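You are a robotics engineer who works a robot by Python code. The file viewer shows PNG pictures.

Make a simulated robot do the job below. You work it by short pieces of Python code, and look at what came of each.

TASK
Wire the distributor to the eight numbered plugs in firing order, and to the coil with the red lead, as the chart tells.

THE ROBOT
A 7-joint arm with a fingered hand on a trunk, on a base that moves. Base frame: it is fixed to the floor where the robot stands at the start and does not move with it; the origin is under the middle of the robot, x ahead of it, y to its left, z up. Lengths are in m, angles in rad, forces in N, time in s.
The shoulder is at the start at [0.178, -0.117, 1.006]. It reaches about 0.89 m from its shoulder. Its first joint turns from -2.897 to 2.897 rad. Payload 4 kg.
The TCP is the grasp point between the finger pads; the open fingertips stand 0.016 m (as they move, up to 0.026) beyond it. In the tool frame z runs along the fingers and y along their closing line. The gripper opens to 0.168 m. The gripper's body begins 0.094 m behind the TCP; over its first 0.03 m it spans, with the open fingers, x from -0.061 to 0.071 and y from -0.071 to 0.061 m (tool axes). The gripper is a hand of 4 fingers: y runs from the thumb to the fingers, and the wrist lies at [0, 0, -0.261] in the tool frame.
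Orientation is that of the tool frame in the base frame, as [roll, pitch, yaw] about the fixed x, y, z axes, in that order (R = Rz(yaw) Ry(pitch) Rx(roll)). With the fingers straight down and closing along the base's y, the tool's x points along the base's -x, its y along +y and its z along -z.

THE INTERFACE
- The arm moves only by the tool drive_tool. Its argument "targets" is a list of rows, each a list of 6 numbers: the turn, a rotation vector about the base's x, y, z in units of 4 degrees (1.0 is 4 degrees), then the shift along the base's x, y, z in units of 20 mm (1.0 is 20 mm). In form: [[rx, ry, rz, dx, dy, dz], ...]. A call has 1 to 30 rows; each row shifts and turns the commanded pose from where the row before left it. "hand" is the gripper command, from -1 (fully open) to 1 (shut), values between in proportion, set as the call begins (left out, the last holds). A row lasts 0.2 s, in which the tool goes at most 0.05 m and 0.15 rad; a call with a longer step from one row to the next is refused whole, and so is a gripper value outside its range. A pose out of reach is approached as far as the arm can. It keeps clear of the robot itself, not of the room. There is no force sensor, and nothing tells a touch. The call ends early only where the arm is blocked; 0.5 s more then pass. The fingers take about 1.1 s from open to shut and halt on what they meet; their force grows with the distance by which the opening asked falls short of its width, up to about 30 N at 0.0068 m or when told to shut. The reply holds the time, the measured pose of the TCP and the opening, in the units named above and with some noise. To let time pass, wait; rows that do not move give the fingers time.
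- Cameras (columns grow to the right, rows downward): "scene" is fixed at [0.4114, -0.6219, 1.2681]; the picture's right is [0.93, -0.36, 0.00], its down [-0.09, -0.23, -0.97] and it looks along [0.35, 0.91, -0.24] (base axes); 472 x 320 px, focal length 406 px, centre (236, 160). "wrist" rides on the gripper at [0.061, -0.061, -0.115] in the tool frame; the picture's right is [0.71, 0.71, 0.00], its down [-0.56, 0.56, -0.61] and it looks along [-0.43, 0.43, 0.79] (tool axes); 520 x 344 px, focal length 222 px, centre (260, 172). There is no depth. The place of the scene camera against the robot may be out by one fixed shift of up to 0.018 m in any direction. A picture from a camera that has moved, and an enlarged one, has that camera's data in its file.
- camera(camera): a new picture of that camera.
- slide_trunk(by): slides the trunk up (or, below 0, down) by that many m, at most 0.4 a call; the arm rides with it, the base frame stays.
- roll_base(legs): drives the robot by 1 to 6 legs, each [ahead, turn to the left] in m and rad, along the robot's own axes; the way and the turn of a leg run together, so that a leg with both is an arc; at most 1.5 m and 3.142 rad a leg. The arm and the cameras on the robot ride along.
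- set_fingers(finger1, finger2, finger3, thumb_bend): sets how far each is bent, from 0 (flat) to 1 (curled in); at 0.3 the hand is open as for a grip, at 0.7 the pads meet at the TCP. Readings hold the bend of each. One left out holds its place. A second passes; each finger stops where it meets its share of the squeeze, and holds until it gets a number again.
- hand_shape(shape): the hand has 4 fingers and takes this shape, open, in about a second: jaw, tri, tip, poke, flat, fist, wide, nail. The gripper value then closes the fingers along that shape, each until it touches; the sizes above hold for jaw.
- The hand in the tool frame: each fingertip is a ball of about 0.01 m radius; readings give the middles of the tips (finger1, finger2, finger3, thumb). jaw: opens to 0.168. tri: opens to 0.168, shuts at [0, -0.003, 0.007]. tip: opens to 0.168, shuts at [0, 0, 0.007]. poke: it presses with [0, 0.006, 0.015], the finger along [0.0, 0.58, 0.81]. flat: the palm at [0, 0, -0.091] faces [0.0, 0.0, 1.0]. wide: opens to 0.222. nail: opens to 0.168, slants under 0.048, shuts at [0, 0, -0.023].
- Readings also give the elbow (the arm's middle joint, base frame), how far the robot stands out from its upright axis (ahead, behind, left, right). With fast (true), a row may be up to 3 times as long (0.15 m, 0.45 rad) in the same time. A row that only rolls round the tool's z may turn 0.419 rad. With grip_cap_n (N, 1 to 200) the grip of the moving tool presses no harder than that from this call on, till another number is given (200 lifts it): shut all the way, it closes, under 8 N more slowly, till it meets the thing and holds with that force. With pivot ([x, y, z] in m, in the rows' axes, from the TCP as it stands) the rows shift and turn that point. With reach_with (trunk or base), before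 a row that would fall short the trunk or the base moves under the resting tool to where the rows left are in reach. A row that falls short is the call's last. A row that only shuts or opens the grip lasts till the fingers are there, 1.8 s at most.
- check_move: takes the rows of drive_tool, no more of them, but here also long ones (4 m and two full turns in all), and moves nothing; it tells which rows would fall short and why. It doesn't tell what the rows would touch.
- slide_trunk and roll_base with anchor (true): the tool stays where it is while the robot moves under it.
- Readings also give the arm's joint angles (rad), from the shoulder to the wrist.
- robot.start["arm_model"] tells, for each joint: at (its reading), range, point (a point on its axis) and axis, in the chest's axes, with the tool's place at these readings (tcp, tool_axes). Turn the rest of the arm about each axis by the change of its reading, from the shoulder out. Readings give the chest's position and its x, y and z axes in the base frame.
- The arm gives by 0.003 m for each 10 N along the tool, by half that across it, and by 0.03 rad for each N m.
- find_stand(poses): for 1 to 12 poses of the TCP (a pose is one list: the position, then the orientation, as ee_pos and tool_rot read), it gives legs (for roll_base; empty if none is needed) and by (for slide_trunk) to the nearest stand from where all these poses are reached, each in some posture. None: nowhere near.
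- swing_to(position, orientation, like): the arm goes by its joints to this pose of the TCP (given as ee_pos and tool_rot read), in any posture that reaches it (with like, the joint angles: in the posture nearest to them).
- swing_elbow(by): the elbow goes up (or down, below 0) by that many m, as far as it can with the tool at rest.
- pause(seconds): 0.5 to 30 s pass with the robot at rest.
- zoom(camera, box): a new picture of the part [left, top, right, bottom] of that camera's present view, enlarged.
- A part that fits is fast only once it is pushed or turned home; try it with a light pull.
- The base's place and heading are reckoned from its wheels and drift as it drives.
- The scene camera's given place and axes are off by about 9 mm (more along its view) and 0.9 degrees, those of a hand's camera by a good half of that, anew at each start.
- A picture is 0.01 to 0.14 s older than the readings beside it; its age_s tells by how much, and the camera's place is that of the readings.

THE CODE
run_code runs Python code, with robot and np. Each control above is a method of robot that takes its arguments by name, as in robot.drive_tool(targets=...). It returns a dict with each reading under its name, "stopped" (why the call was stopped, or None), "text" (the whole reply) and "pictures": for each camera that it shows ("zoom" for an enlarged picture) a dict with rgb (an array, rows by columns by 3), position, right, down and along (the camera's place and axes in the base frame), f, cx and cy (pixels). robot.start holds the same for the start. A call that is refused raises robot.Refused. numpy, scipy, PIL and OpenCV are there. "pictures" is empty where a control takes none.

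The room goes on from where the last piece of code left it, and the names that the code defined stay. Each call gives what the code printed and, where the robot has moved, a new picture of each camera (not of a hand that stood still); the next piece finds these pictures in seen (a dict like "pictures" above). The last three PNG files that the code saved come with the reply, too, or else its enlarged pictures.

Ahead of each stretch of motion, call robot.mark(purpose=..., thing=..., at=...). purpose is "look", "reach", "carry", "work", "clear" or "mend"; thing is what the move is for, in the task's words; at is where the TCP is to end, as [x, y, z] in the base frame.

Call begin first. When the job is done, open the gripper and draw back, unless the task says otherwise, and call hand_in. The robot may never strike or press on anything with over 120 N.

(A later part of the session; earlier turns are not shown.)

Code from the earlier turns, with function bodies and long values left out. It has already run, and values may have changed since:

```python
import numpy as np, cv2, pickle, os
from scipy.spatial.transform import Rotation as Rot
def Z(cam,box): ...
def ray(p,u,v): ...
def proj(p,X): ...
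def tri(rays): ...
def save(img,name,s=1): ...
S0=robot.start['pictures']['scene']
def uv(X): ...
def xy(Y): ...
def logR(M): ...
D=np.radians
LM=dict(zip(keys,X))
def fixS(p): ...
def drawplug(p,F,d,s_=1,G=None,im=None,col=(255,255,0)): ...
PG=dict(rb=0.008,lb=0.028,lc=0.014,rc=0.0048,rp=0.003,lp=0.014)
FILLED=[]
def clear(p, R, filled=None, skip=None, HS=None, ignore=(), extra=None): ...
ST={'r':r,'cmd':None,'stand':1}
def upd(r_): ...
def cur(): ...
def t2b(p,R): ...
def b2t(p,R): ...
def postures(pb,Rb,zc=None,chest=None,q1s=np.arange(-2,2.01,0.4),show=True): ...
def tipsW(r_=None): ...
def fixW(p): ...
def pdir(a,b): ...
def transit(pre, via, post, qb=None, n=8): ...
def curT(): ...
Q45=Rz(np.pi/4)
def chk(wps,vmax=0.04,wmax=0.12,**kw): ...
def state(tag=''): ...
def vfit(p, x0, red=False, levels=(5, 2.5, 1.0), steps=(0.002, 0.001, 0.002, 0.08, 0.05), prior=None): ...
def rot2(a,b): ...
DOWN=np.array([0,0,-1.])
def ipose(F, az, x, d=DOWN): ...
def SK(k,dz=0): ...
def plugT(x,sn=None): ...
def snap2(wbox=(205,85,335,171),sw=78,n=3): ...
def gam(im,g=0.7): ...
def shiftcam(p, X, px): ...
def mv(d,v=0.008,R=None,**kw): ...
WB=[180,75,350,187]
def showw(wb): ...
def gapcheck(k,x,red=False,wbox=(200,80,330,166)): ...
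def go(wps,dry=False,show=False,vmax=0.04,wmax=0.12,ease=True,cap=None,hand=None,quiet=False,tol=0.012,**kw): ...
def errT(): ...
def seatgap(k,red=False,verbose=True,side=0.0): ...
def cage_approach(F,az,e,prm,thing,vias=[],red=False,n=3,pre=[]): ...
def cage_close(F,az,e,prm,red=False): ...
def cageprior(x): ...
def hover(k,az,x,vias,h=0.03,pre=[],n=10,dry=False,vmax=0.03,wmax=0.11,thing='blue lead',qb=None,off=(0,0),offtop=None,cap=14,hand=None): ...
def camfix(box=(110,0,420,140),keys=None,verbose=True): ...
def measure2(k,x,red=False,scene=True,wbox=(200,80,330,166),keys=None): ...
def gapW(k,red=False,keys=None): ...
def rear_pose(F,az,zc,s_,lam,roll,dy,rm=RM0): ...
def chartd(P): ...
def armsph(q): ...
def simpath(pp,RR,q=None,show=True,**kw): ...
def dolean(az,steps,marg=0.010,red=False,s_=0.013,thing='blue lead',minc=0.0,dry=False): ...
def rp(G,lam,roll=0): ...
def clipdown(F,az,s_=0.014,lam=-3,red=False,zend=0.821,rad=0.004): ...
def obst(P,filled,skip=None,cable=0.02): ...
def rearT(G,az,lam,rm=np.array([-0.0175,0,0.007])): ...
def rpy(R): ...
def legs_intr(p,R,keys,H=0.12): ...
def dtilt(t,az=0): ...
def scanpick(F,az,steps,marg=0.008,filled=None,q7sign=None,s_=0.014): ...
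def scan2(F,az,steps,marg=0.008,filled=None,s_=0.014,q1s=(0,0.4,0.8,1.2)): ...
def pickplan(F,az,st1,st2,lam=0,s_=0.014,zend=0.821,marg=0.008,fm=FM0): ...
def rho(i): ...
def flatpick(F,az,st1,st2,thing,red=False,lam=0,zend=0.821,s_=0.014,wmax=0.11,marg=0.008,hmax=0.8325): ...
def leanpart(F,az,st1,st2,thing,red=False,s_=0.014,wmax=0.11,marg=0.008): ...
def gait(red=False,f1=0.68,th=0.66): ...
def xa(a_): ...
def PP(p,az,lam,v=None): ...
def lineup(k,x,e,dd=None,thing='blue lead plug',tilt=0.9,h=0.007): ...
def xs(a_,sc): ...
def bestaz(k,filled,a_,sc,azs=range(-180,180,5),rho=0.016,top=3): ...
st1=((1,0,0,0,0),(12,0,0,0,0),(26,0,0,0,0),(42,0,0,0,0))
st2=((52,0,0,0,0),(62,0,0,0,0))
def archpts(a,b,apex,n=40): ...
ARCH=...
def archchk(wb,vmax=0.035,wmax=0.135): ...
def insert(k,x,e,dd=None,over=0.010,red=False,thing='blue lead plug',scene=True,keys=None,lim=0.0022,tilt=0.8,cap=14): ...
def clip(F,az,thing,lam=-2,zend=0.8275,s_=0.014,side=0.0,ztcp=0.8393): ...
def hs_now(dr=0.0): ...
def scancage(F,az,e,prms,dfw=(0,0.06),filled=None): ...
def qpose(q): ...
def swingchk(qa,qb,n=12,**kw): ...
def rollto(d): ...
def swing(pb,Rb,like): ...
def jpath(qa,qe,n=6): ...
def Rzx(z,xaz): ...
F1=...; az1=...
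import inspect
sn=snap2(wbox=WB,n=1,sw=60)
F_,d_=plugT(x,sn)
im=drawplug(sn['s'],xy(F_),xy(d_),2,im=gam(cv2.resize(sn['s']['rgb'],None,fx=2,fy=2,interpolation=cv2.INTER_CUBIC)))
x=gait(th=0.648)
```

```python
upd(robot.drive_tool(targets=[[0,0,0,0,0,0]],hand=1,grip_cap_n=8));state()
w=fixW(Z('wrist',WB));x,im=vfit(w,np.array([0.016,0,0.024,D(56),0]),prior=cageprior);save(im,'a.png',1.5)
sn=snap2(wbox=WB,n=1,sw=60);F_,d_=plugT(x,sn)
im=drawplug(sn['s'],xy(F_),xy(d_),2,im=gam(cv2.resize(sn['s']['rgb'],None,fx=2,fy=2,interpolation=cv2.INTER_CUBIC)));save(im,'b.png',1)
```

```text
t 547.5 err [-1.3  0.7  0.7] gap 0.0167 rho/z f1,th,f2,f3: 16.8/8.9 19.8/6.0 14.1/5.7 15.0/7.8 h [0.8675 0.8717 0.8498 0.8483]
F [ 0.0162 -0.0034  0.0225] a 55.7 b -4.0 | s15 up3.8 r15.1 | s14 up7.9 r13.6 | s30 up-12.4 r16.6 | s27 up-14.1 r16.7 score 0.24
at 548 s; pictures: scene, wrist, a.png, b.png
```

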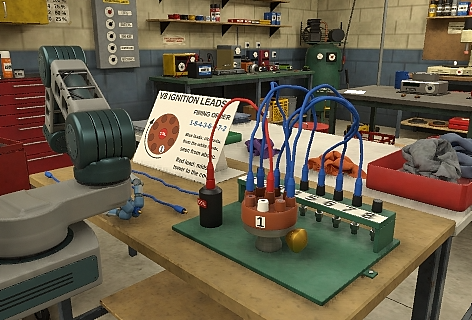

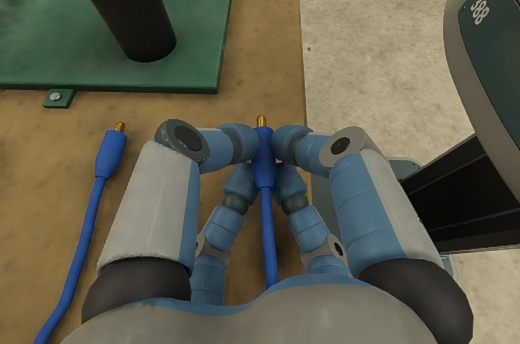

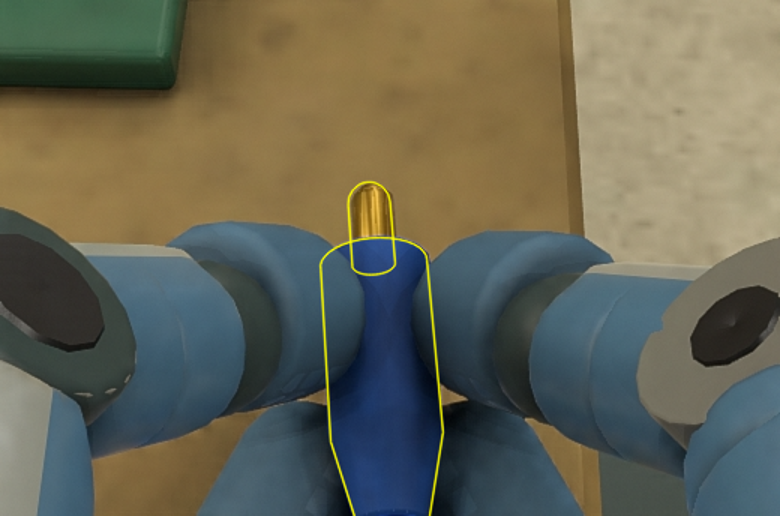

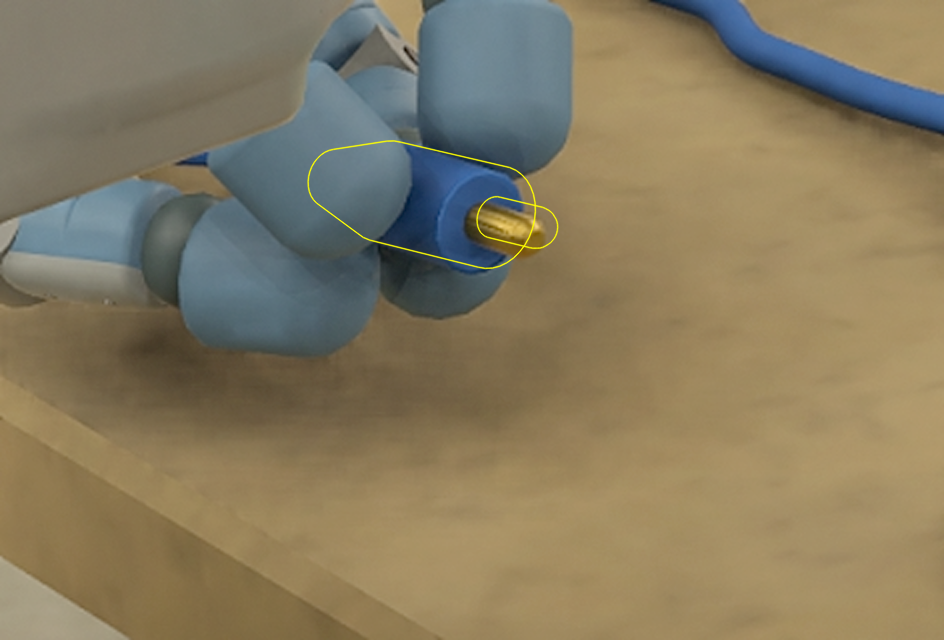

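```python
print(x,FILLED)
for a_ in (56,62,68):
    print(a_,bestaz('T7',FILLED,a_,0.022))
HSn=hs_now()
for az_ in (-10,0,6,12,18,25,35):
    print(az_,clear(*ipose(SK('T7'),az_,x),HS=HSn,ignore=('T7',)))
tgt=ipose(SK('T7',0.028),12,x);top=ipose(SK('T7',0.055),12,x)
L=postures(*t2b(*tgt))
print(np.round(ST['r']['joint angles'],2),np.round(curT()[0],3))
print({k:np.round(v[v[:,2].argmax()],3) for k,v in ARCH.items()})
```

```text
[ 0.0162 -0.0034  0.0225  0.9721 -0.0694] ['T6', 'P7', 'P5', 'T5', 'T4', 'P6', 'coil', 'C', 'P4', 'T3', 'P3', 'T2']
56 15:6.2(plugT6) -25:3.2(plugC) 100:0.4(plugT6)
62 15:3.9(plugC) -20:2.8(plugT6) 100:1.5(plugT6)
68 95:3.5(plugT6) -15:2.5(plugT6) 20:1.4(plugT6)
-10 (0.0039, 'plugC', 'f2')
0 (0.0039, 'plugC', 'f2')
6 (0.0045, 'plugT6', 'f3')
12 (0.0033, 'plugT6', 'f3')
18 (0.0017, 'plugT6', 'f3')
25 (-0.0001, 'plugT6', 'f3')
35 (-0.0019, 'plugT6', 'f3')
[-0.8   2.19  0.75  1.06 -1.33  0.95 -1.09] margin 0.13
[-0.4   1.84  0.41  1.63 -1.09  0.89 -1.46] margin 0.37
[-0.    1.44  0.15  1.99 -0.99  0.84 -1.6 ] margin 0.48
[ 0.4   0.94 -0.06  2.24 -0.91  0.77 -1.59] margin 0.33
[ 0.8   0.3  -0.18  2.35 -0.8   0.68 -1.45] margin 0.22
[ 1.2  -0.42 -0.13  2.29 -0.64  0.57 -1.28] margin 0.28
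[ 1.6  -1.03  0.04  2.09 -0.53  0.53 -1.15] margin 0.48
[ 2.   -1.49  0.27  1.79 -0.51  0.58 -1.08] margin 0.77
[-0.09 -1.33  0.92  1.86  0.88  1.35 -1.74] [0.617 0.128 0.861]
{'red': array([ 0.753, -0.122,  1.165]), 'T4': array([ 0.868, -0.222,  1.171]), 'T5': array([ 0.868, -0.22 ,  1.181]), 'T6': array([ 0.855, -0.277,  1.2  ]), 'T3': array([ 0.854, -0.142,  1.2  ])}
at 548 s; pictures: none, as the robot has not moved
```

```python
azT7=8
tgt=ipose(SK('T7',0.028),azT7,x);top=ipose(SK('T7',0.055)+[-0.006,0,0],azT7,x)
L=postures(*t2b(*tgt),q1s=[0.8,1.0,1.2,1.4],show=True)
p_,R_=curT()
pre=[(p_+[0,-0.012,0.03],R_,0.02)]
vias=[(0.617,0.04,0.96),(0.625,-0.08,1.03),(0.67,-0.21,1.06)]
for m,qb in L[1:3]:
    wb=transit(pre,vias,[top,tgt+(0.015,)],qb=qb,n=10)
    print(go(wb,dry=True,show=False,vmax=0.03,wmax=0.11),ST.get('chart'));print(chk(wb,vmax=0.03,wmax=0.11));archchk(wb)
showw(wb)
```

```text
[ 0.8   0.27 -0.22  2.38 -0.76  0.65 -1.4 ] margin 0.18
[ 1.   -0.1  -0.22  2.37 -0.67  0.59 -1.31] margin 0.20
[ 1.2  -0.46 -0.17  2.32 -0.58  0.55 -1.22] margin 0.25
[ 1.4  -0.78 -0.09  2.23 -0.51  0.52 -1.15] margin 0.33
n 27 ikerr 0.0002 worst (0.0049, 'plugC', 'f2', 27) chart (0.267, 'f3', 0) table 0.009 q [ 1.51 -0.94 -0.04  2.17 -0.48  0.51 -1.12]
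[ 1.51   -0.9421 -0.0383  2.1717 -0.4838  0.5084 -1.1168] 0.267
n 27 ikerr 0.0002 worst (0.0049, 'plugC', 'f2', 27) chart (0.267, 'f3', 0) table 0.009 q [ 1.51 -0.94 -0.04  2.17 -0.48  0.51 -1.12]
every row is in reach
True
{'red': (0.0, 'f2', 23), 'T4': (0.043, 'f2', 23), 'T5': (0.031, 'f2', 23), 'T6': (0.009, 'f3', 23), 'T3': (0.042, 'f2', 23)}
n 27 ikerr 0.0002 worst (0.0049, 'plugC', 'f2', 27) chart (0.267, 'f3', 0) table 0.009 q [ 1.5  -0.93 -0.04  2.17 -0.48  0.51 -1.12]
[ 1.5047 -0.9347 -0.041   2.1748 -0.485   0.5087 -1.1181] 0.267
n 27 ikerr 0.0002 worst (0.0049, 'plugC', 'f2', 27) chart (0.267, 'f3', 0) table 0.009 q [ 1.5  -0.93 -0.04  2.17 -0.48  0.51 -1.12]
every row is in reach
True
{'red': (0.0, 'f2', 23), 'T4': (0.043, 'f2', 23), 'T5': (0.031, 'f2', 23), 'T6': (0.009, 'f3', 23), 'T3': (0.042, 'f2', 23)}
[0.617 0.116 0.891] z [ 0.04 -0.88 -0.47] Xaz -88
[0.616 0.083 0.924] z [-0.09 -0.81 -0.58] Xaz -90
[0.617 0.048 0.954] z [-0.24 -0.64 -0.73] Xaz -99
[0.618 0.01  0.981] z [-0.31 -0.43 -0.85] Xaz -109
[ 0.619 -0.03   1.006] z [-0.25 -0.23 -0.94] Xaz -117
[ 0.623 -0.07   1.026] z [-0.09 -0.07 -0.99] Xaz -126
[ 0.631 -0.115  1.041] z [ 0.1   0.02 -0.99] Xaz -136
[ 0.642 -0.163  1.053] z [ 0.27  0.04 -0.96] Xaz -147
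[ 0.662 -0.202  1.06 ] z [ 0.4   0.03 -0.91] Xaz -156
[ 0.695 -0.227  1.056] z [ 0.49  0.06 -0.87] Xaz -165
[ 0.736 -0.25   1.042] z [ 0.55  0.14 -0.82] Xaz -175
[ 0.742 -0.25   1.015] z [ 0.55  0.14 -0.82] Xaz -175
at 548 s; pictures: scene, wrist
```

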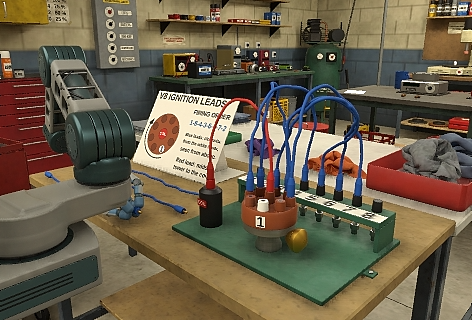

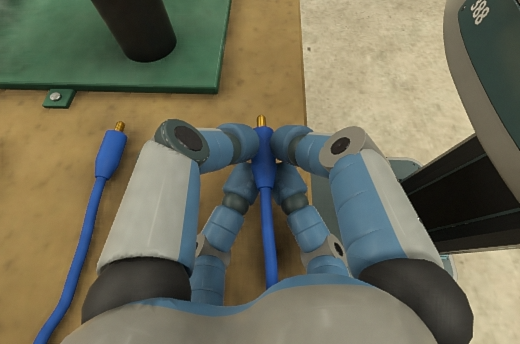

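```python
robot.mark(purpose='carry',thing='blue lead for plug 2',at=[float(v) for v in t2b(*tgt)[0]])
ok=go(wb,vmax=0.03,wmax=0.11,cap=9);state()
w=fixW(Z('wrist',WB));x,im=vfit(w,x,prior=cageprior);save(im,'b.png',1.5)
x,e,dd=measure2('T7',x)
```

```text
t 553.3 at [ 0.7417 -0.2503  1.0169] err [-0.7 -0.6  1.5] q [ 1.56 -1.   -0.01  2.14 -0.48  0.51 -1.11]
 t 553.3 err [-0.7 -0.6  1.5] gap 0.0168 rho/z f1,th,f2,f3: 17.0/8.2 19.0/5.5 12.4/5.4 14.1/5.8 h [1.0042 1.0039 1.0181 1.0168]
F [ 0.0127 -0.004   0.025 ] a 63.8 b -6.0 | s17 up6.8 r15.8 | s16 up9.0 r14.6 | s28 up-10.6 r14.5 | s26 up-11.4 r14.7 score 0.17
rings ['T1', 'T7'] shift [-2.2  2.6  1.2] rot [-0.0007 -0.0008  0.0008] rms mm 0.02
F [ 0.013  -0.0049  0.0221] a 66.0 b -8.3 | s15 up4.8 r15.5 | s14 up6.9 r12.9 | s26 up-13.1 r16.5 | s23 up-13.8 r16.6 score 0.07
ball-socket [ 2.9  0.  22.3] d [ 0.19  -0.047 -0.981]
at 557 s; pictures: scene, wrist, b.png, a.png
```

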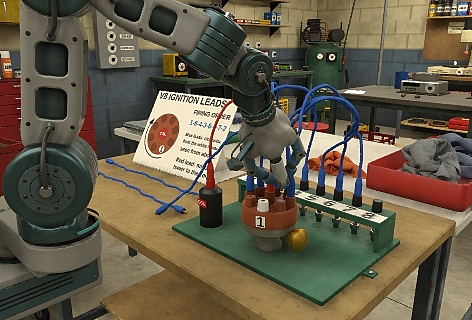

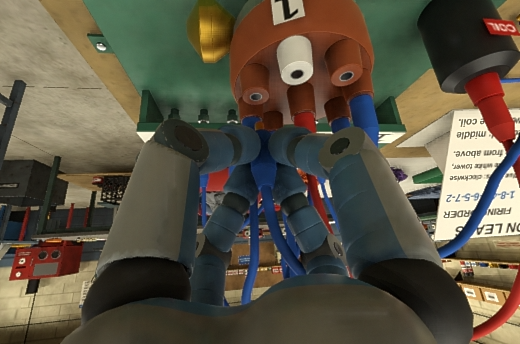

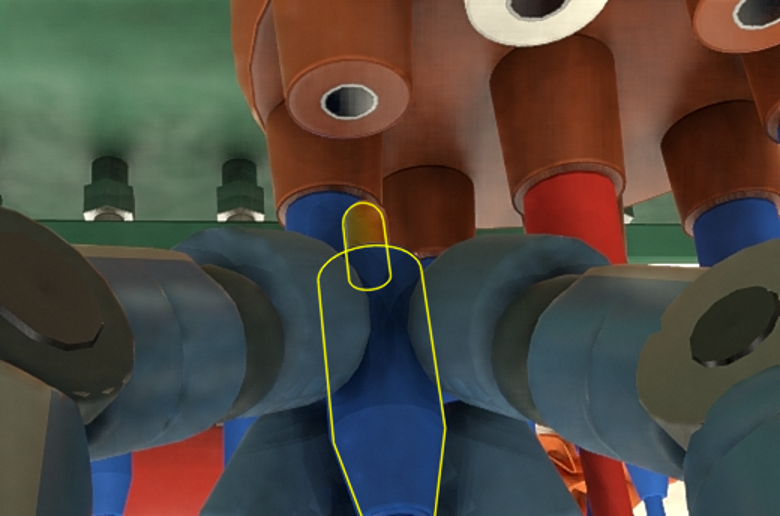

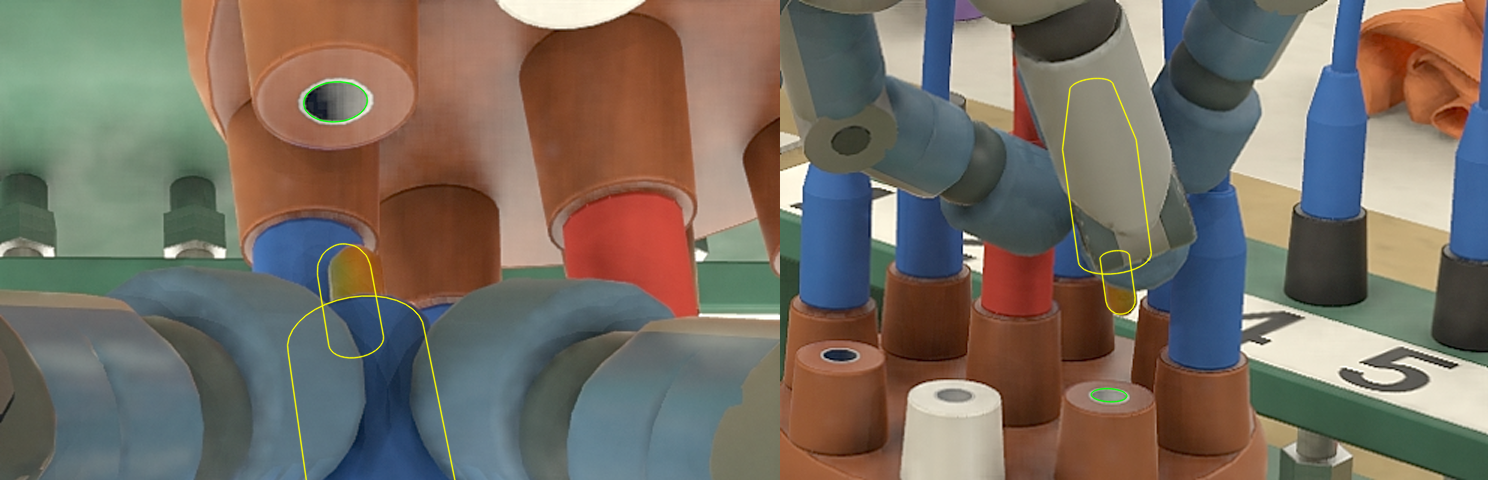

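```python
pw=fixW(Z('wrist',[222,84,309,142]));u,v=proj(fixS(S0),LM['T7']+[0,0,0.02]);ps=fixS(Z('scene',[u-39,v-26,u+39,v+27]))
save(gam(pw['rgb']),'a.png',2);save(gam(ps['rgb']),'b.png',2)
print(proj(pw,LM['T7'])*2,proj(ps,LM['T7'])*2)
```

```text
[453.4234 150.5562] [467.7394 424.6097]
at 561 s; pictures: a.png, b.png
```

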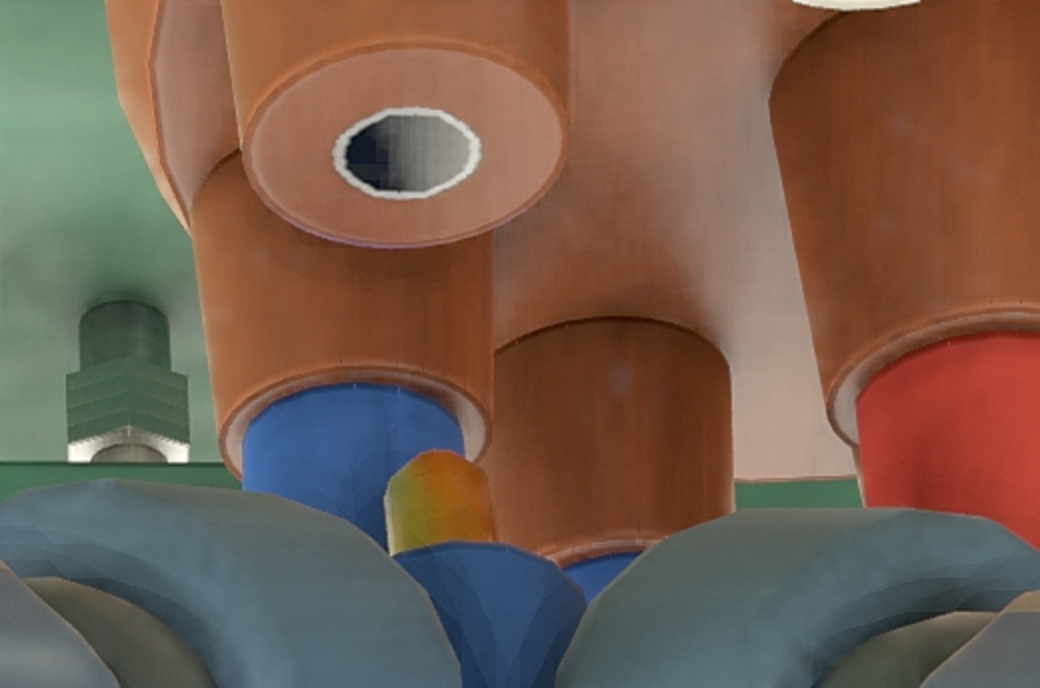

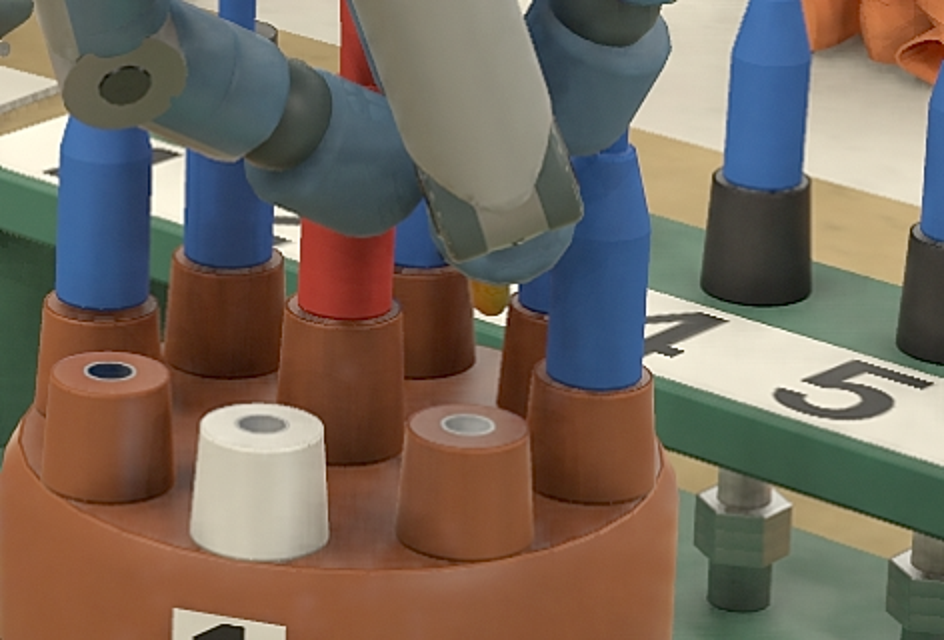

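```python
pw2=shiftcam(pw,LM['T7'],np.array([407,153])/2);ps2=shiftcam(ps,LM['T7'],np.array([467,424])/2)
r_=tri([pw2,ps2],[np.array([437,503])/2,np.array([491,296])/2]) if len(inspect.signature(tri).parameters)==2 else None
print(r_)
xv=np.array([0.0127,-0.004,0.025,D(63.8),D(-6)])
HSn=hs_now()
for az_ in (-25,-20,-15,-10,0,4,8,12,18):
    print(az_,clear(*ipose(SK('T7'),az_,xv),HS=HSn,ignore=('T7',)),clear(*ipose(SK('T7',-0.002),az_,xv),HS=HSn))
```

```text
None
-25 (0.0005, 'plugT6', 'f2') (-0.0002, 'plugT6', 'f2')
-20 (0.0016, 'plugT6', 'f2') (0.001, 'plugT6', 'f2')
-15 (0.0029, 'plugT6', 'f2') (0.0023, 'plugT6', 'f2')
-10 (0.0042, 'plugT6', 'f2') (0.0034, 'T7', 'th')
0 (0.0045, 'plugC', 'f2') (0.0034, 'T7', 'th')
4 (0.0044, 'plugC', 'f2') (0.0034, 'T7', 'th')
8 (0.0037, 'plugT6', 'f3') (0.0034, 'plugT6', 'f3')
12 (0.0025, 'plugT6', 'f3') (0.0022, 'plugT6', 'f3')
18 (0.0007, 'plugT6', 'f3') (0.0004, 'plugT6', 'f3')
at 561 s; pictures: none, as the robot has not moved
```

```python
def pintri(k,pw,ps,rw,rs,bw,bs,s=2):
    pw2=shiftcam(pw,LM[k],np.array(rw)/s);ps2=shiftcam(ps,LM[k],np.array(rs)/s)
    def rr(p,px):
        r_=ray(p,*px) if len(inspect.signature(ray).parameters)==3 else ray(p,px)
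        r_=r_[1] if isinstance(r_,tuple) else r_;return p['position'],r_/np.linalg.norm(r_)
    X,res=tri([rr(pw2,np.array(bw)/s),rr(ps2,np.array(bs)/s)]);e=uv(X-LM[k]);print('ball-socket',np.round(e*1000,1),'res',np.round(np.array(res)*1000,2));return e
e3=pintri('T7',pw,ps,(407,153),(467,424),(437,503),(491,296))
F_,d_=plugT(xv);print('by kinematics',np.round((F_+0.0107*d_-SK('T7'))*1000,1),d_)
```

```text
ball-socket [ 7.   1.4 20.9] res [0.11 0.11]
by kinematics [ 5.4 -0.8 18.8] [ 0.1478 -0.0146 -0.9889]
at 561 s; pictures: none, as the robot has not moved
```

```python
def twozoom(k,wbox=(222,84,309,142),dz=0.02):
    pw=fixW(Z('wrist',list(wbox)));u,v=proj(fixS(S0),LM[k]+[0,0,dz]);ps=fixS(Z('scene',[u-39,v-26,u+39,v+27]))
    save(gam(pw['rgb']),'a.png',2);save(gam(ps['rgb']),'b.png',2);return pw,ps
pw,ps=twozoom('T7');print(uv(ps['right']),uv(pw['right']),uv(pw['along']))
upd(robot.camera(camera='wrist'));state()
```

```text
[ 0.707  -0.7072  0.0048] [-0.1367  0.9883  0.0682] [ 0.9405  0.1511 -0.3043]
 t 553.3 err [-0.7 -0.6  1.5] gap 0.0168 rho/z f1,th,f2,f3: 17.0/8.2 19.0/5.5 12.4/5.4 14.1/5.8 h [1.0042 1.0039 1.0181 1.0168]
at 565 s; pictures: a.png, b.png
```

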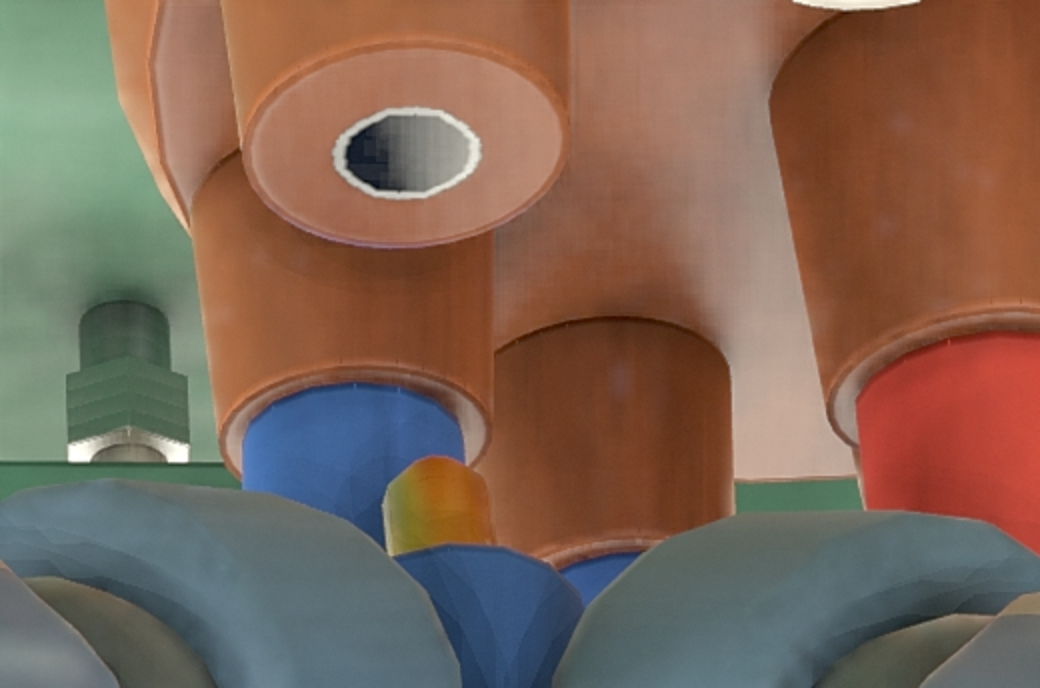

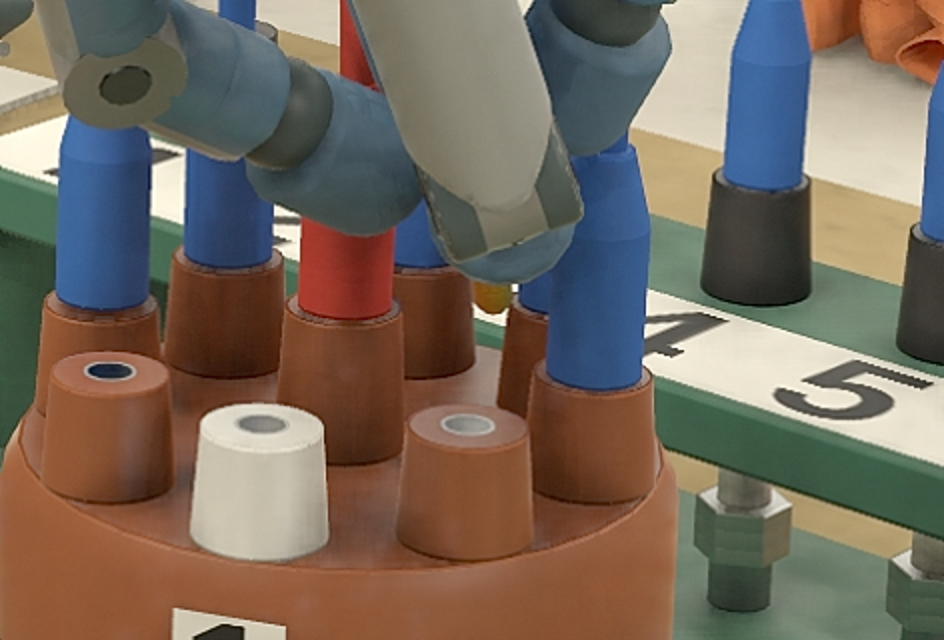

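```python
xv=np.array([0.0112,-0.004,0.0248,D(67),D(-6.5)]);F_,d_=plugT(xv);print(np.round((F_+0.0107*d_-SK('T7'))*1000,1),d_)
def lineup2(k,x,e,dd=None,thing='blue lead plug',tilt=0.9,h=0.007,cap=None):
    p_,R_=curT();robot.mark(purpose='work',thing=thing+' into '+k,at=[float(v) for v in t2b(p_-e-[0,0,0.0107],R_)[0]])
    dz=e[2]-h
    if dd is not None and np.hypot(dd[0],dd[1])>0.04:
        ball=p_+R_@Q45.T@(x[:3]+0.0107*pdir(x[3],x[4]));Q=Rot.from_rotvec(tilt*logR(rot2(dd,DOWN))).as_matrix();p_=ball+Q@(p_-ball);R_=Q@R_
    return go([t2b(p_+[-0.85*e[0],-0.85*e[1],-0.45*dz],R_)+(0.008,),t2b(p_+[-e[0],-e[1],-dz],R_)+(0.008,)],cap=cap)
lineup2('T7',xv,np.array([0.0072,0.0013,0.021]),d_,tilt=0.75,cap=6);state()
pw,ps=twozoom('T7',wbox=(222,94,309,152))
```

```text
[ 7.1 -0.7 19.9] [ 0.2031 -0.0162 -0.979 ]
t 566.2 at [ 0.7414 -0.2508  1.0017] err [ 0.3  0.6 -0.4] q [ 1.49 -0.96  0.05  2.04 -0.45  0.68 -1.06]
 t 566.2 err [ 0.3  0.6 -0.4] gap 0.0168 rho/z f1,th,f2,f3: 16.0/7.8 19.0/5.5 12.4/5.4 14.9/6.9 h [0.9908 0.9897 1.0016 0.9991]
at 566 s; pictures: scene, wrist, a.png, b.png
```

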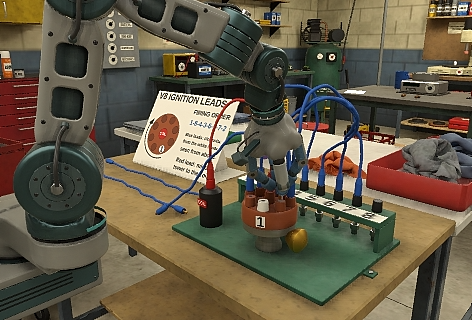

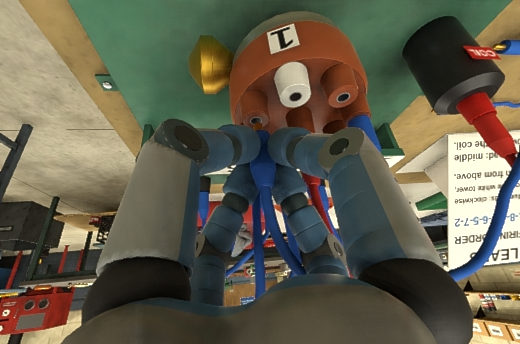

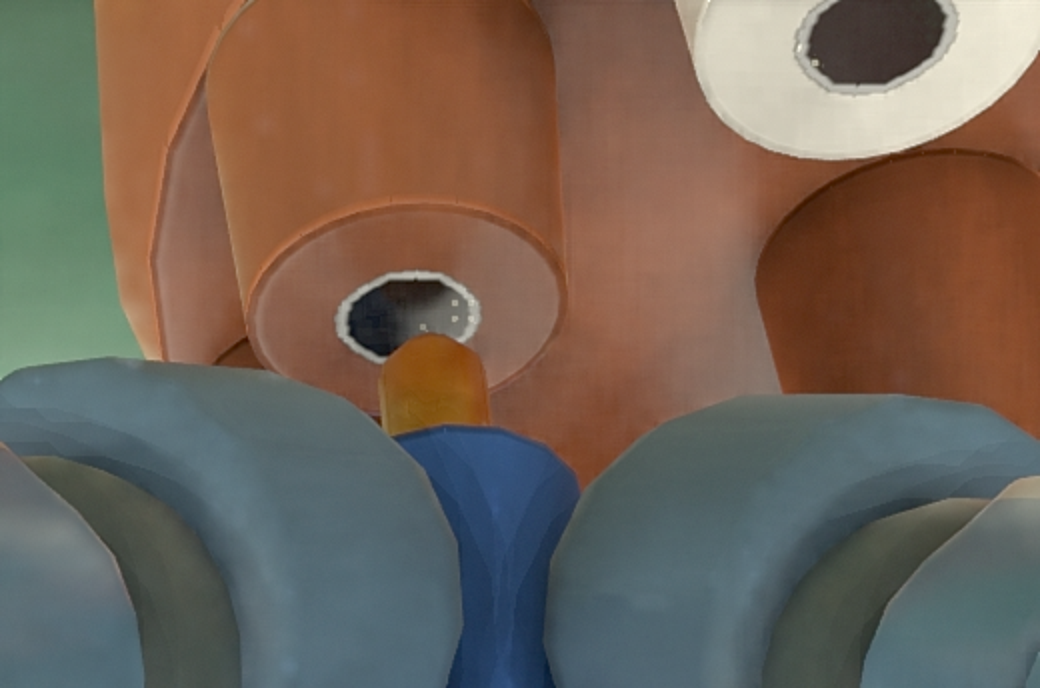

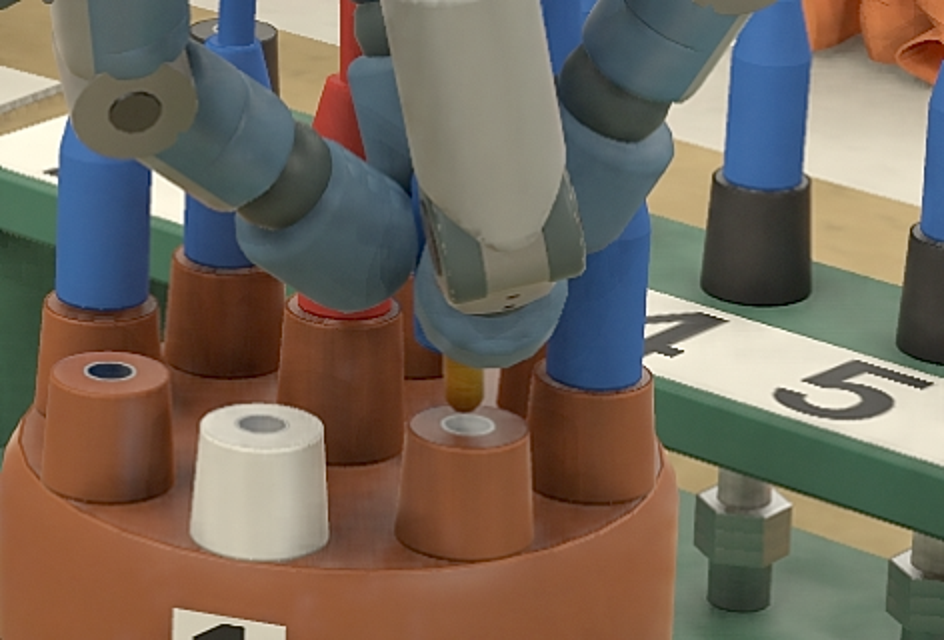

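```python
e=pintri('T7',pw,ps,(408,317),(467,424),(433,387),(464,393))
if np.hypot(e[0],e[1])<0.0025:
    p_,R_=curT();h=e[2]+0.0107;s_=np.array([-0.9*e[0],-0.9*e[1],0])
    go([t2b(p_+s_+[0,0,-max(0.001,e[2]-0.005)],R_)+(0.004,),t2b(p_+s_+[0,0,-h-0.010],R_)+(0.006,)],tol=0.025,cap=13);state()
    save(gapcheck('T7',xv),'c.png');seatgap('T7');gapW('T7')
    pw,ps=twozoom('T7',wbox=(222,104,309,162))
```

```text
ball-socket [0.4 1.2 5.3] res [0.03 0.03]
t 567.8 at [ 0.7411 -0.2527  0.9894] err [ 0.4 -0.3 13.3] q [ 1.49 -0.96  0.08  2.08 -0.43  0.62 -1.09]
 t 567.8 err [ 0.4 -0.3 13.3] gap 0.0177 rho/z f1,th,f2,f3: 15.9/7.6 18.9/5.4 12.7/5.1 14.7/5.6 h [0.979  0.9773 0.9898 0.9879]
face-socket if no slip [ 1.3 -1.8  2.5]
T7 gap mm -3.0 level 0.00
few rings ['T1']
T7 gap (hand camera) mm 4.7 level 1.00 untied
at 568 s; pictures: scene, wrist, c.png, a.png, b.png
```

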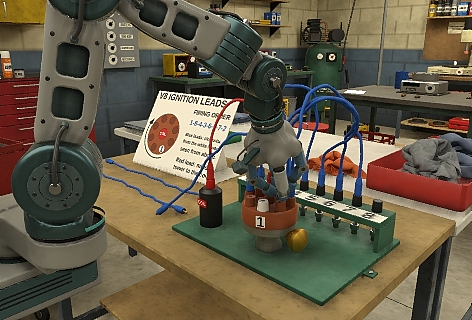

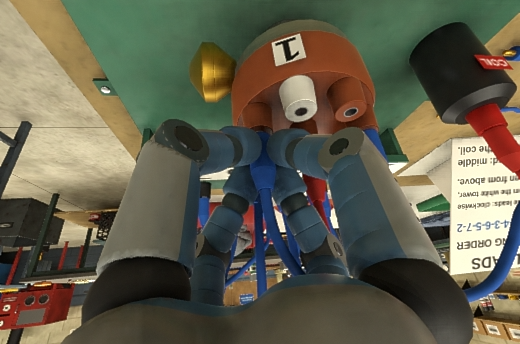

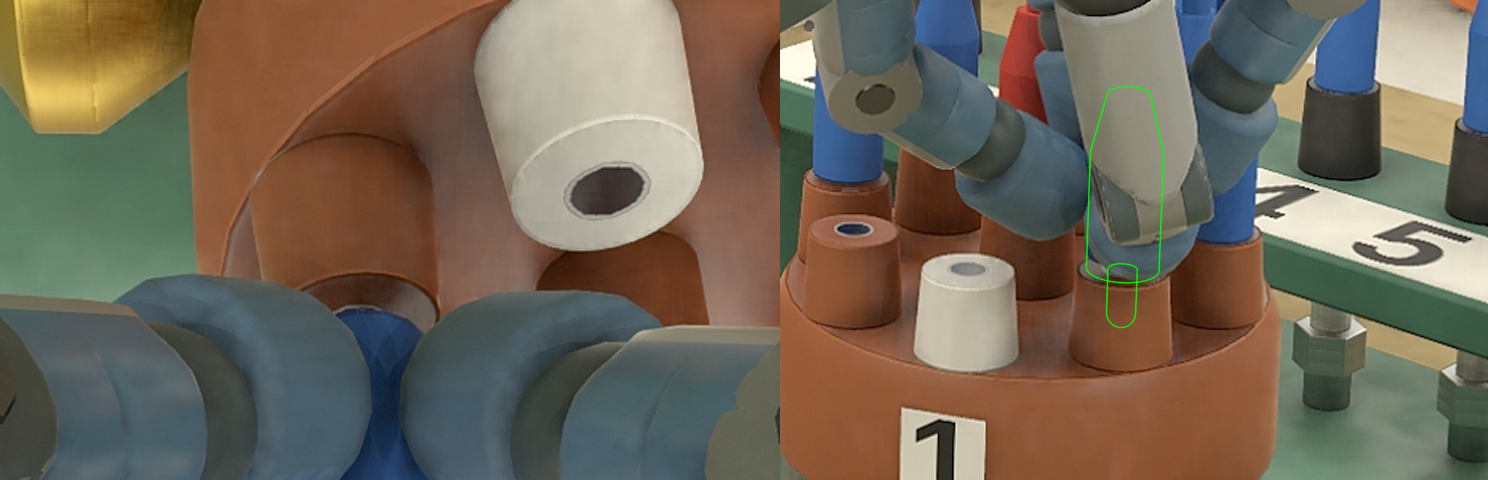

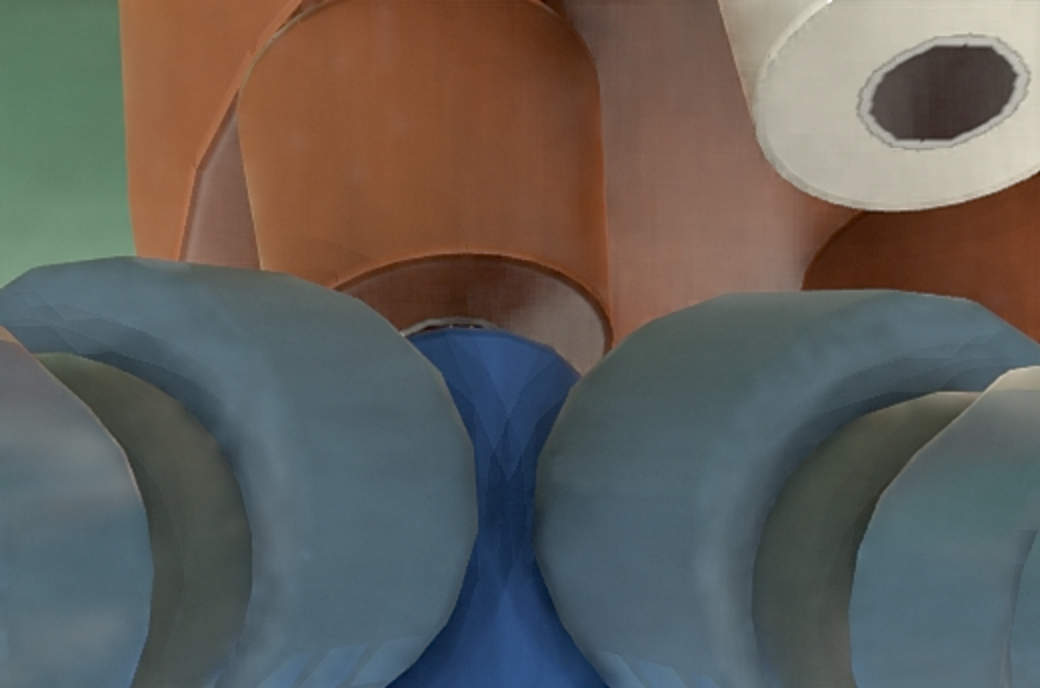

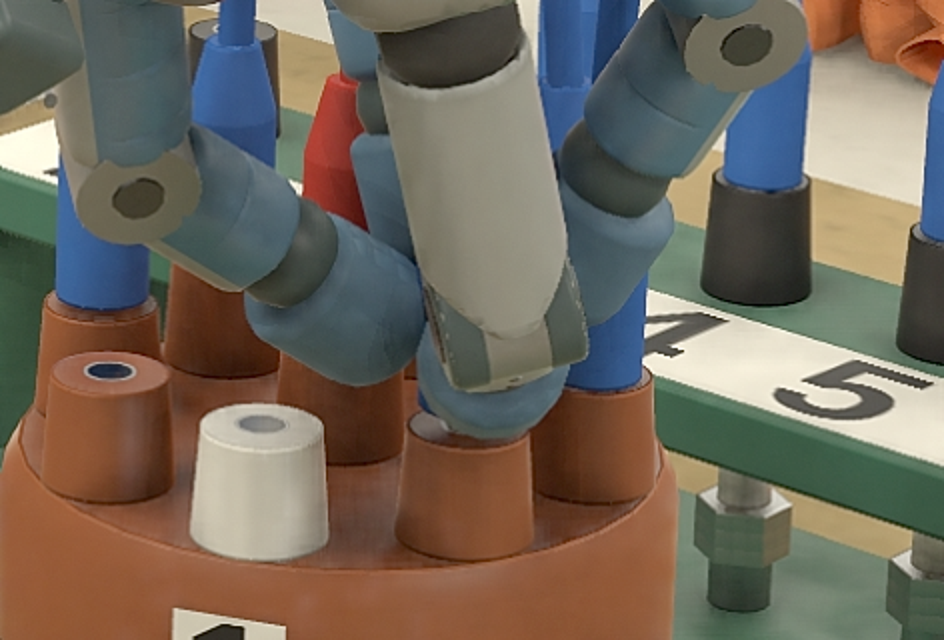

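```python
p_,R_=curT();HSn=hs_now()
for sh in ([0,0,0],[-0.0022,0.0026,0.0012]):
    P=HSn[0]@R_.T+p_+sh
    o=obst(P,FILLED,None);print({k:(round(float((sd-HSn[1]).min())*1000,1),str(HSn[2][(sd-HSn[1]).argmin()])) for k,sd in o.items() if (sd-HSn[1]).min()<0.008})
print('tool z',np.round(R_[:,2],3),'tilt',np.degrees(np.arccos(-R_[2,2])))
print('cmd z',np.round(b2t(*ST['cmd'])[1][:,2],3))
w=fixW(Z('wrist',WB));xq,im=vfit(w,xv,prior=cageprior,levels=(2.5,1.0));save(im,'a.png',1.5);print(plugT(xq))
pw=fixW(Z('wrist',[180,110,350,222]));save(gam(pw['rgb']),'b.png',2)
u,v=proj(fixS(S0),LM['T7']+[0,0,0.05]);ps=fixS(Z('scene',[u-59,v-40,u+59,v+40]));save(gam(ps['rgb']),'c.png',2)
```

```text
{'T0': (-0.2, 'f1'), 'plugT6': (6.0, 'f3'), 'T7': (-2.7, 'th'), 'plugC': (1.3, 'f2')}
{'T0': (0.6, 'f1'), 'plugT6': (6.4, 'f3'), 'T7': (-2.7, 'th'), 'plugC': (1.2, 'f2')}
tool z [ 0.418  0.146 -0.897] tilt 26.262128795422868
cmd z [ 0.418  0.146 -0.897]
F [ 0.0136 -0.0059  0.0195] a 56.8 b -8.0 | s14 up4.1 r16.4 | s11 up7.5 r11.7 | s26 up-11.2 r15.7 | s24 up-12.2 r14.8 score 0.17
(array([ 0.7381, -0.2567,  0.9654]), array([-0.11  , -0.0593, -0.9922]))
at 568 s; pictures: a.png, b.png, c.png
```

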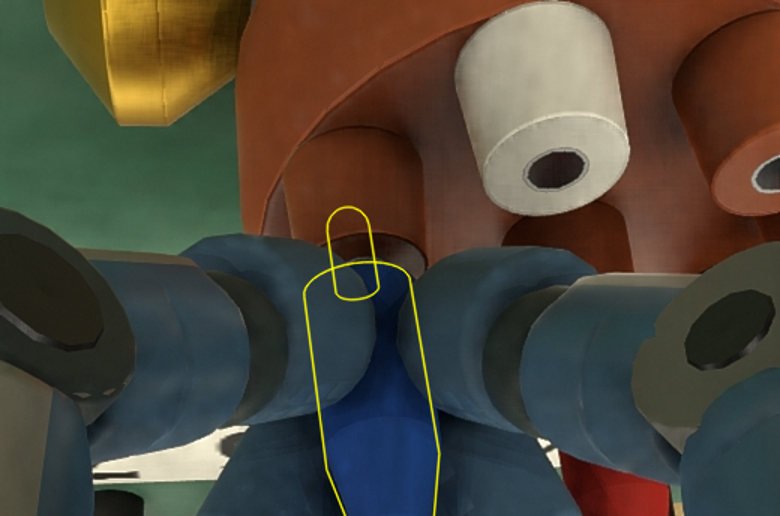

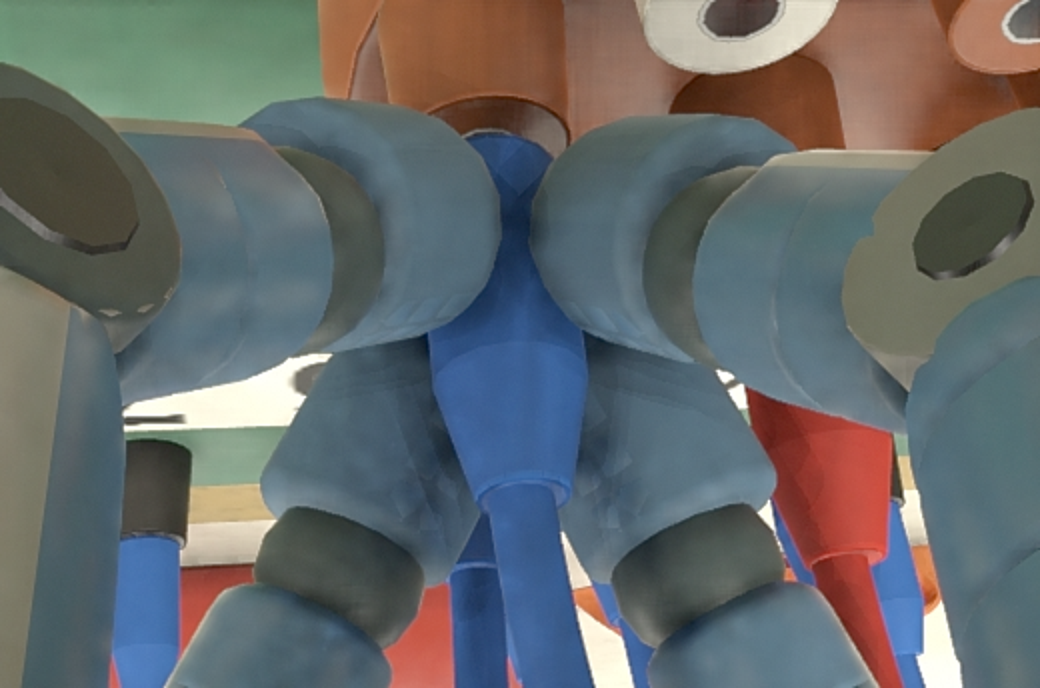

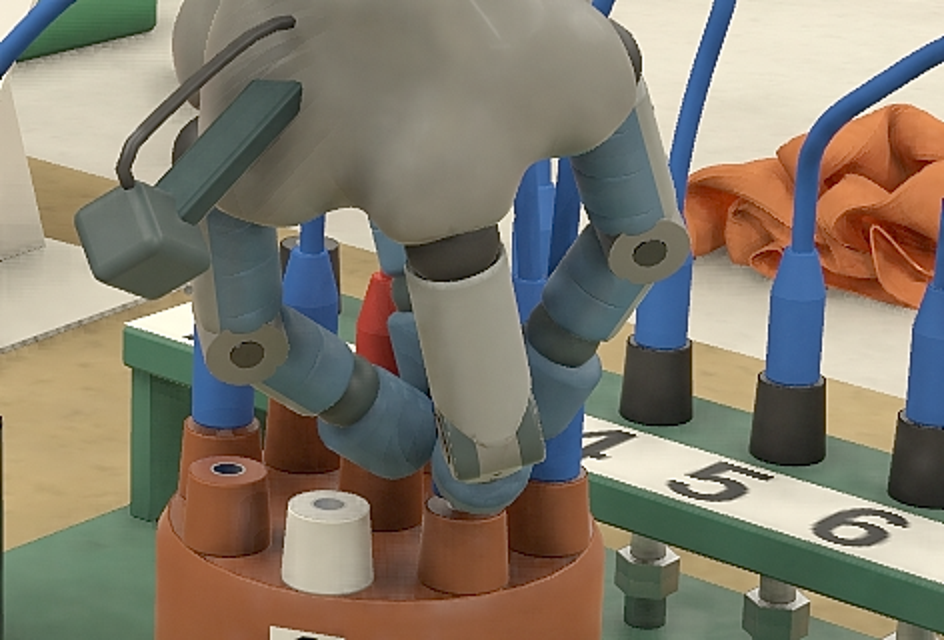

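```python
p_,R_=b2t(*cur());HSn=hs_now()
for sh in ([0,0,0],[-0.0022,0.0026,0.0012]):
    P=HSn[0]@R_.T+p_+sh
    o=obst(P,FILLED,None);print({k:(round(float((sd-HSn[1]).min())*1000,1),str(HSn[2][(sd-HSn[1]).argmin()])) for k,sd in o.items() if (sd-HSn[1]).min()<0.012})
print('tool z',np.round(R_[:,2],3),'tilt',np.degrees(np.arccos(-R_[2,2])))
print(np.round(tipsW(),4))
for k in ['T6','C','T2','T3','T5','T4']: seatgap(k,red=(k=='C'))
# plug axis from the cone top in the hand camera
pw=fixW(Z('wrist',[222,120,309,178]));pw3=fixW(Z('wrist',[222,160,309,218]));save(np.vstack([gam(pw['rgb']),gam(pw3['rgb'])]),'a.png',1.5)
for z in (0,0.004,0.028,0.032,0.042,0.046): print(z,np.round(proj(pw,LM['T7']+[0,0,z])*1.5),np.round(proj(pw3,LM['T7']+[0,0,z])*1.5+[0,516]))
print(PG)
```

```text
{'plugT6': (6.5, 'f3'), 'T7': (7.8, 'th'), 'plugC': (7.1, 'f2')}
{'plugT6': (7.3, 'f3'), 'T7': (8.7, 'th'), 'plugC': (6.2, 'f2')}
tool z [ 0.43   0.145 -0.891] tilt 26.983371477328348
[[0.7678 0.0775 0.979 ]
 [0.7843 0.0828 0.9898]
 [0.7953 0.0671 0.9879]
 [0.778  0.0545 0.9773]]
T6 gap mm -0.2 level 0.91
C gap mm -3.0 level 0.00
T2 gap mm 1.4 level 1.00
T3 gap mm -3.0 level 0.00
T5 gap mm -3.0 level 0.09
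T4 gap mm -2.8 level 0.04
0 [368. 119.] [368. 279.]
0.004 [373. 160.] [373. 320.]
0.028 [405. 422.] [405. 582.]
0.032 [411. 470.] [411. 630.]
0.042 [426. 593.] [426. 753.]
0.046 [433. 644.] [433. 805.]
{'rb': 0.0082, 'lb': 0.028, 'lc': 0.014, 'rc': 0.0048, 'rp': 0.0033, 'lp': 0.014}
at 568 s; pictures: a.png
```

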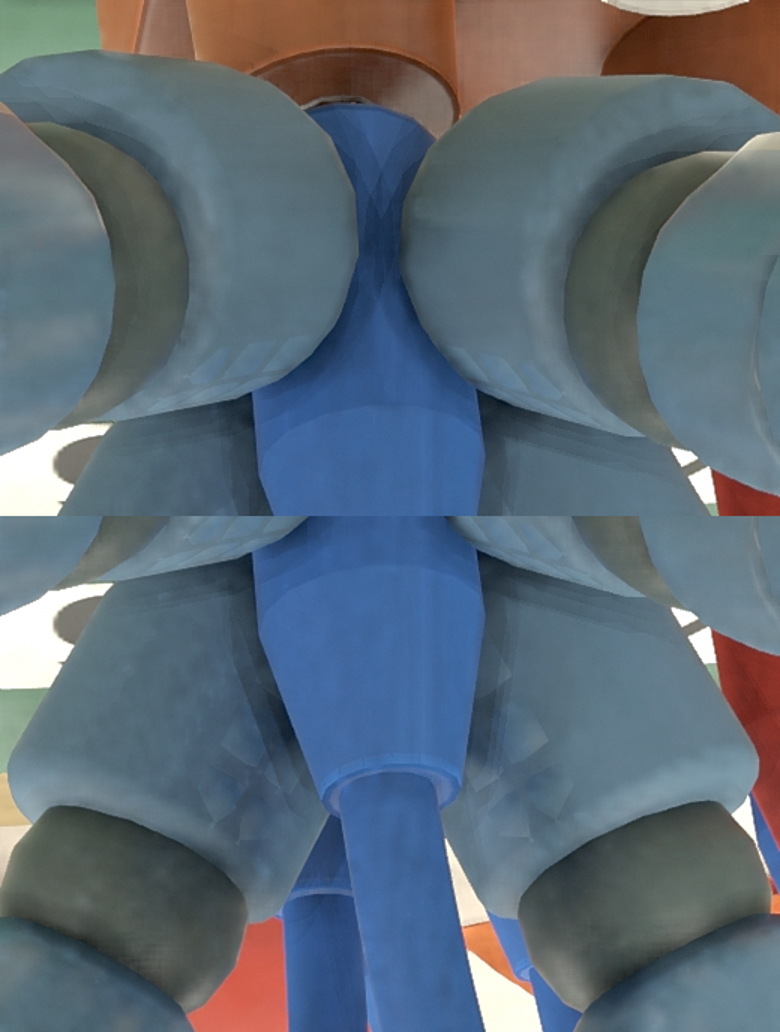

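```python
robot.mark(purpose='work',thing='press the blue lead plug home in tower T7',at=[float(v) for v in cur()[0]-[0,0,0.004]])
mv([0,0,-0.005],v=0.005,tol=0.03);state()
pw,ps=twozoom('T7',wbox=(222,104,309,162))
```

```text
t 568.4 at [ 0.7421 -0.2521  0.9841] err [ 1.4  0.3 13. ] q [ 1.49 -0.96  0.09  2.08 -0.42  0.61 -1.1 ]
 t 568.4 err [ 1.4  0.3 13. ] gap 0.018 rho/z f1,th,f2,f3: 15.9/7.6 18.9/5.4 12.5/5.7 15.0/7.1 h [0.9737 0.972  0.9837 0.9813]
at 568 s; pictures: scene, wrist, a.png, b.png
```

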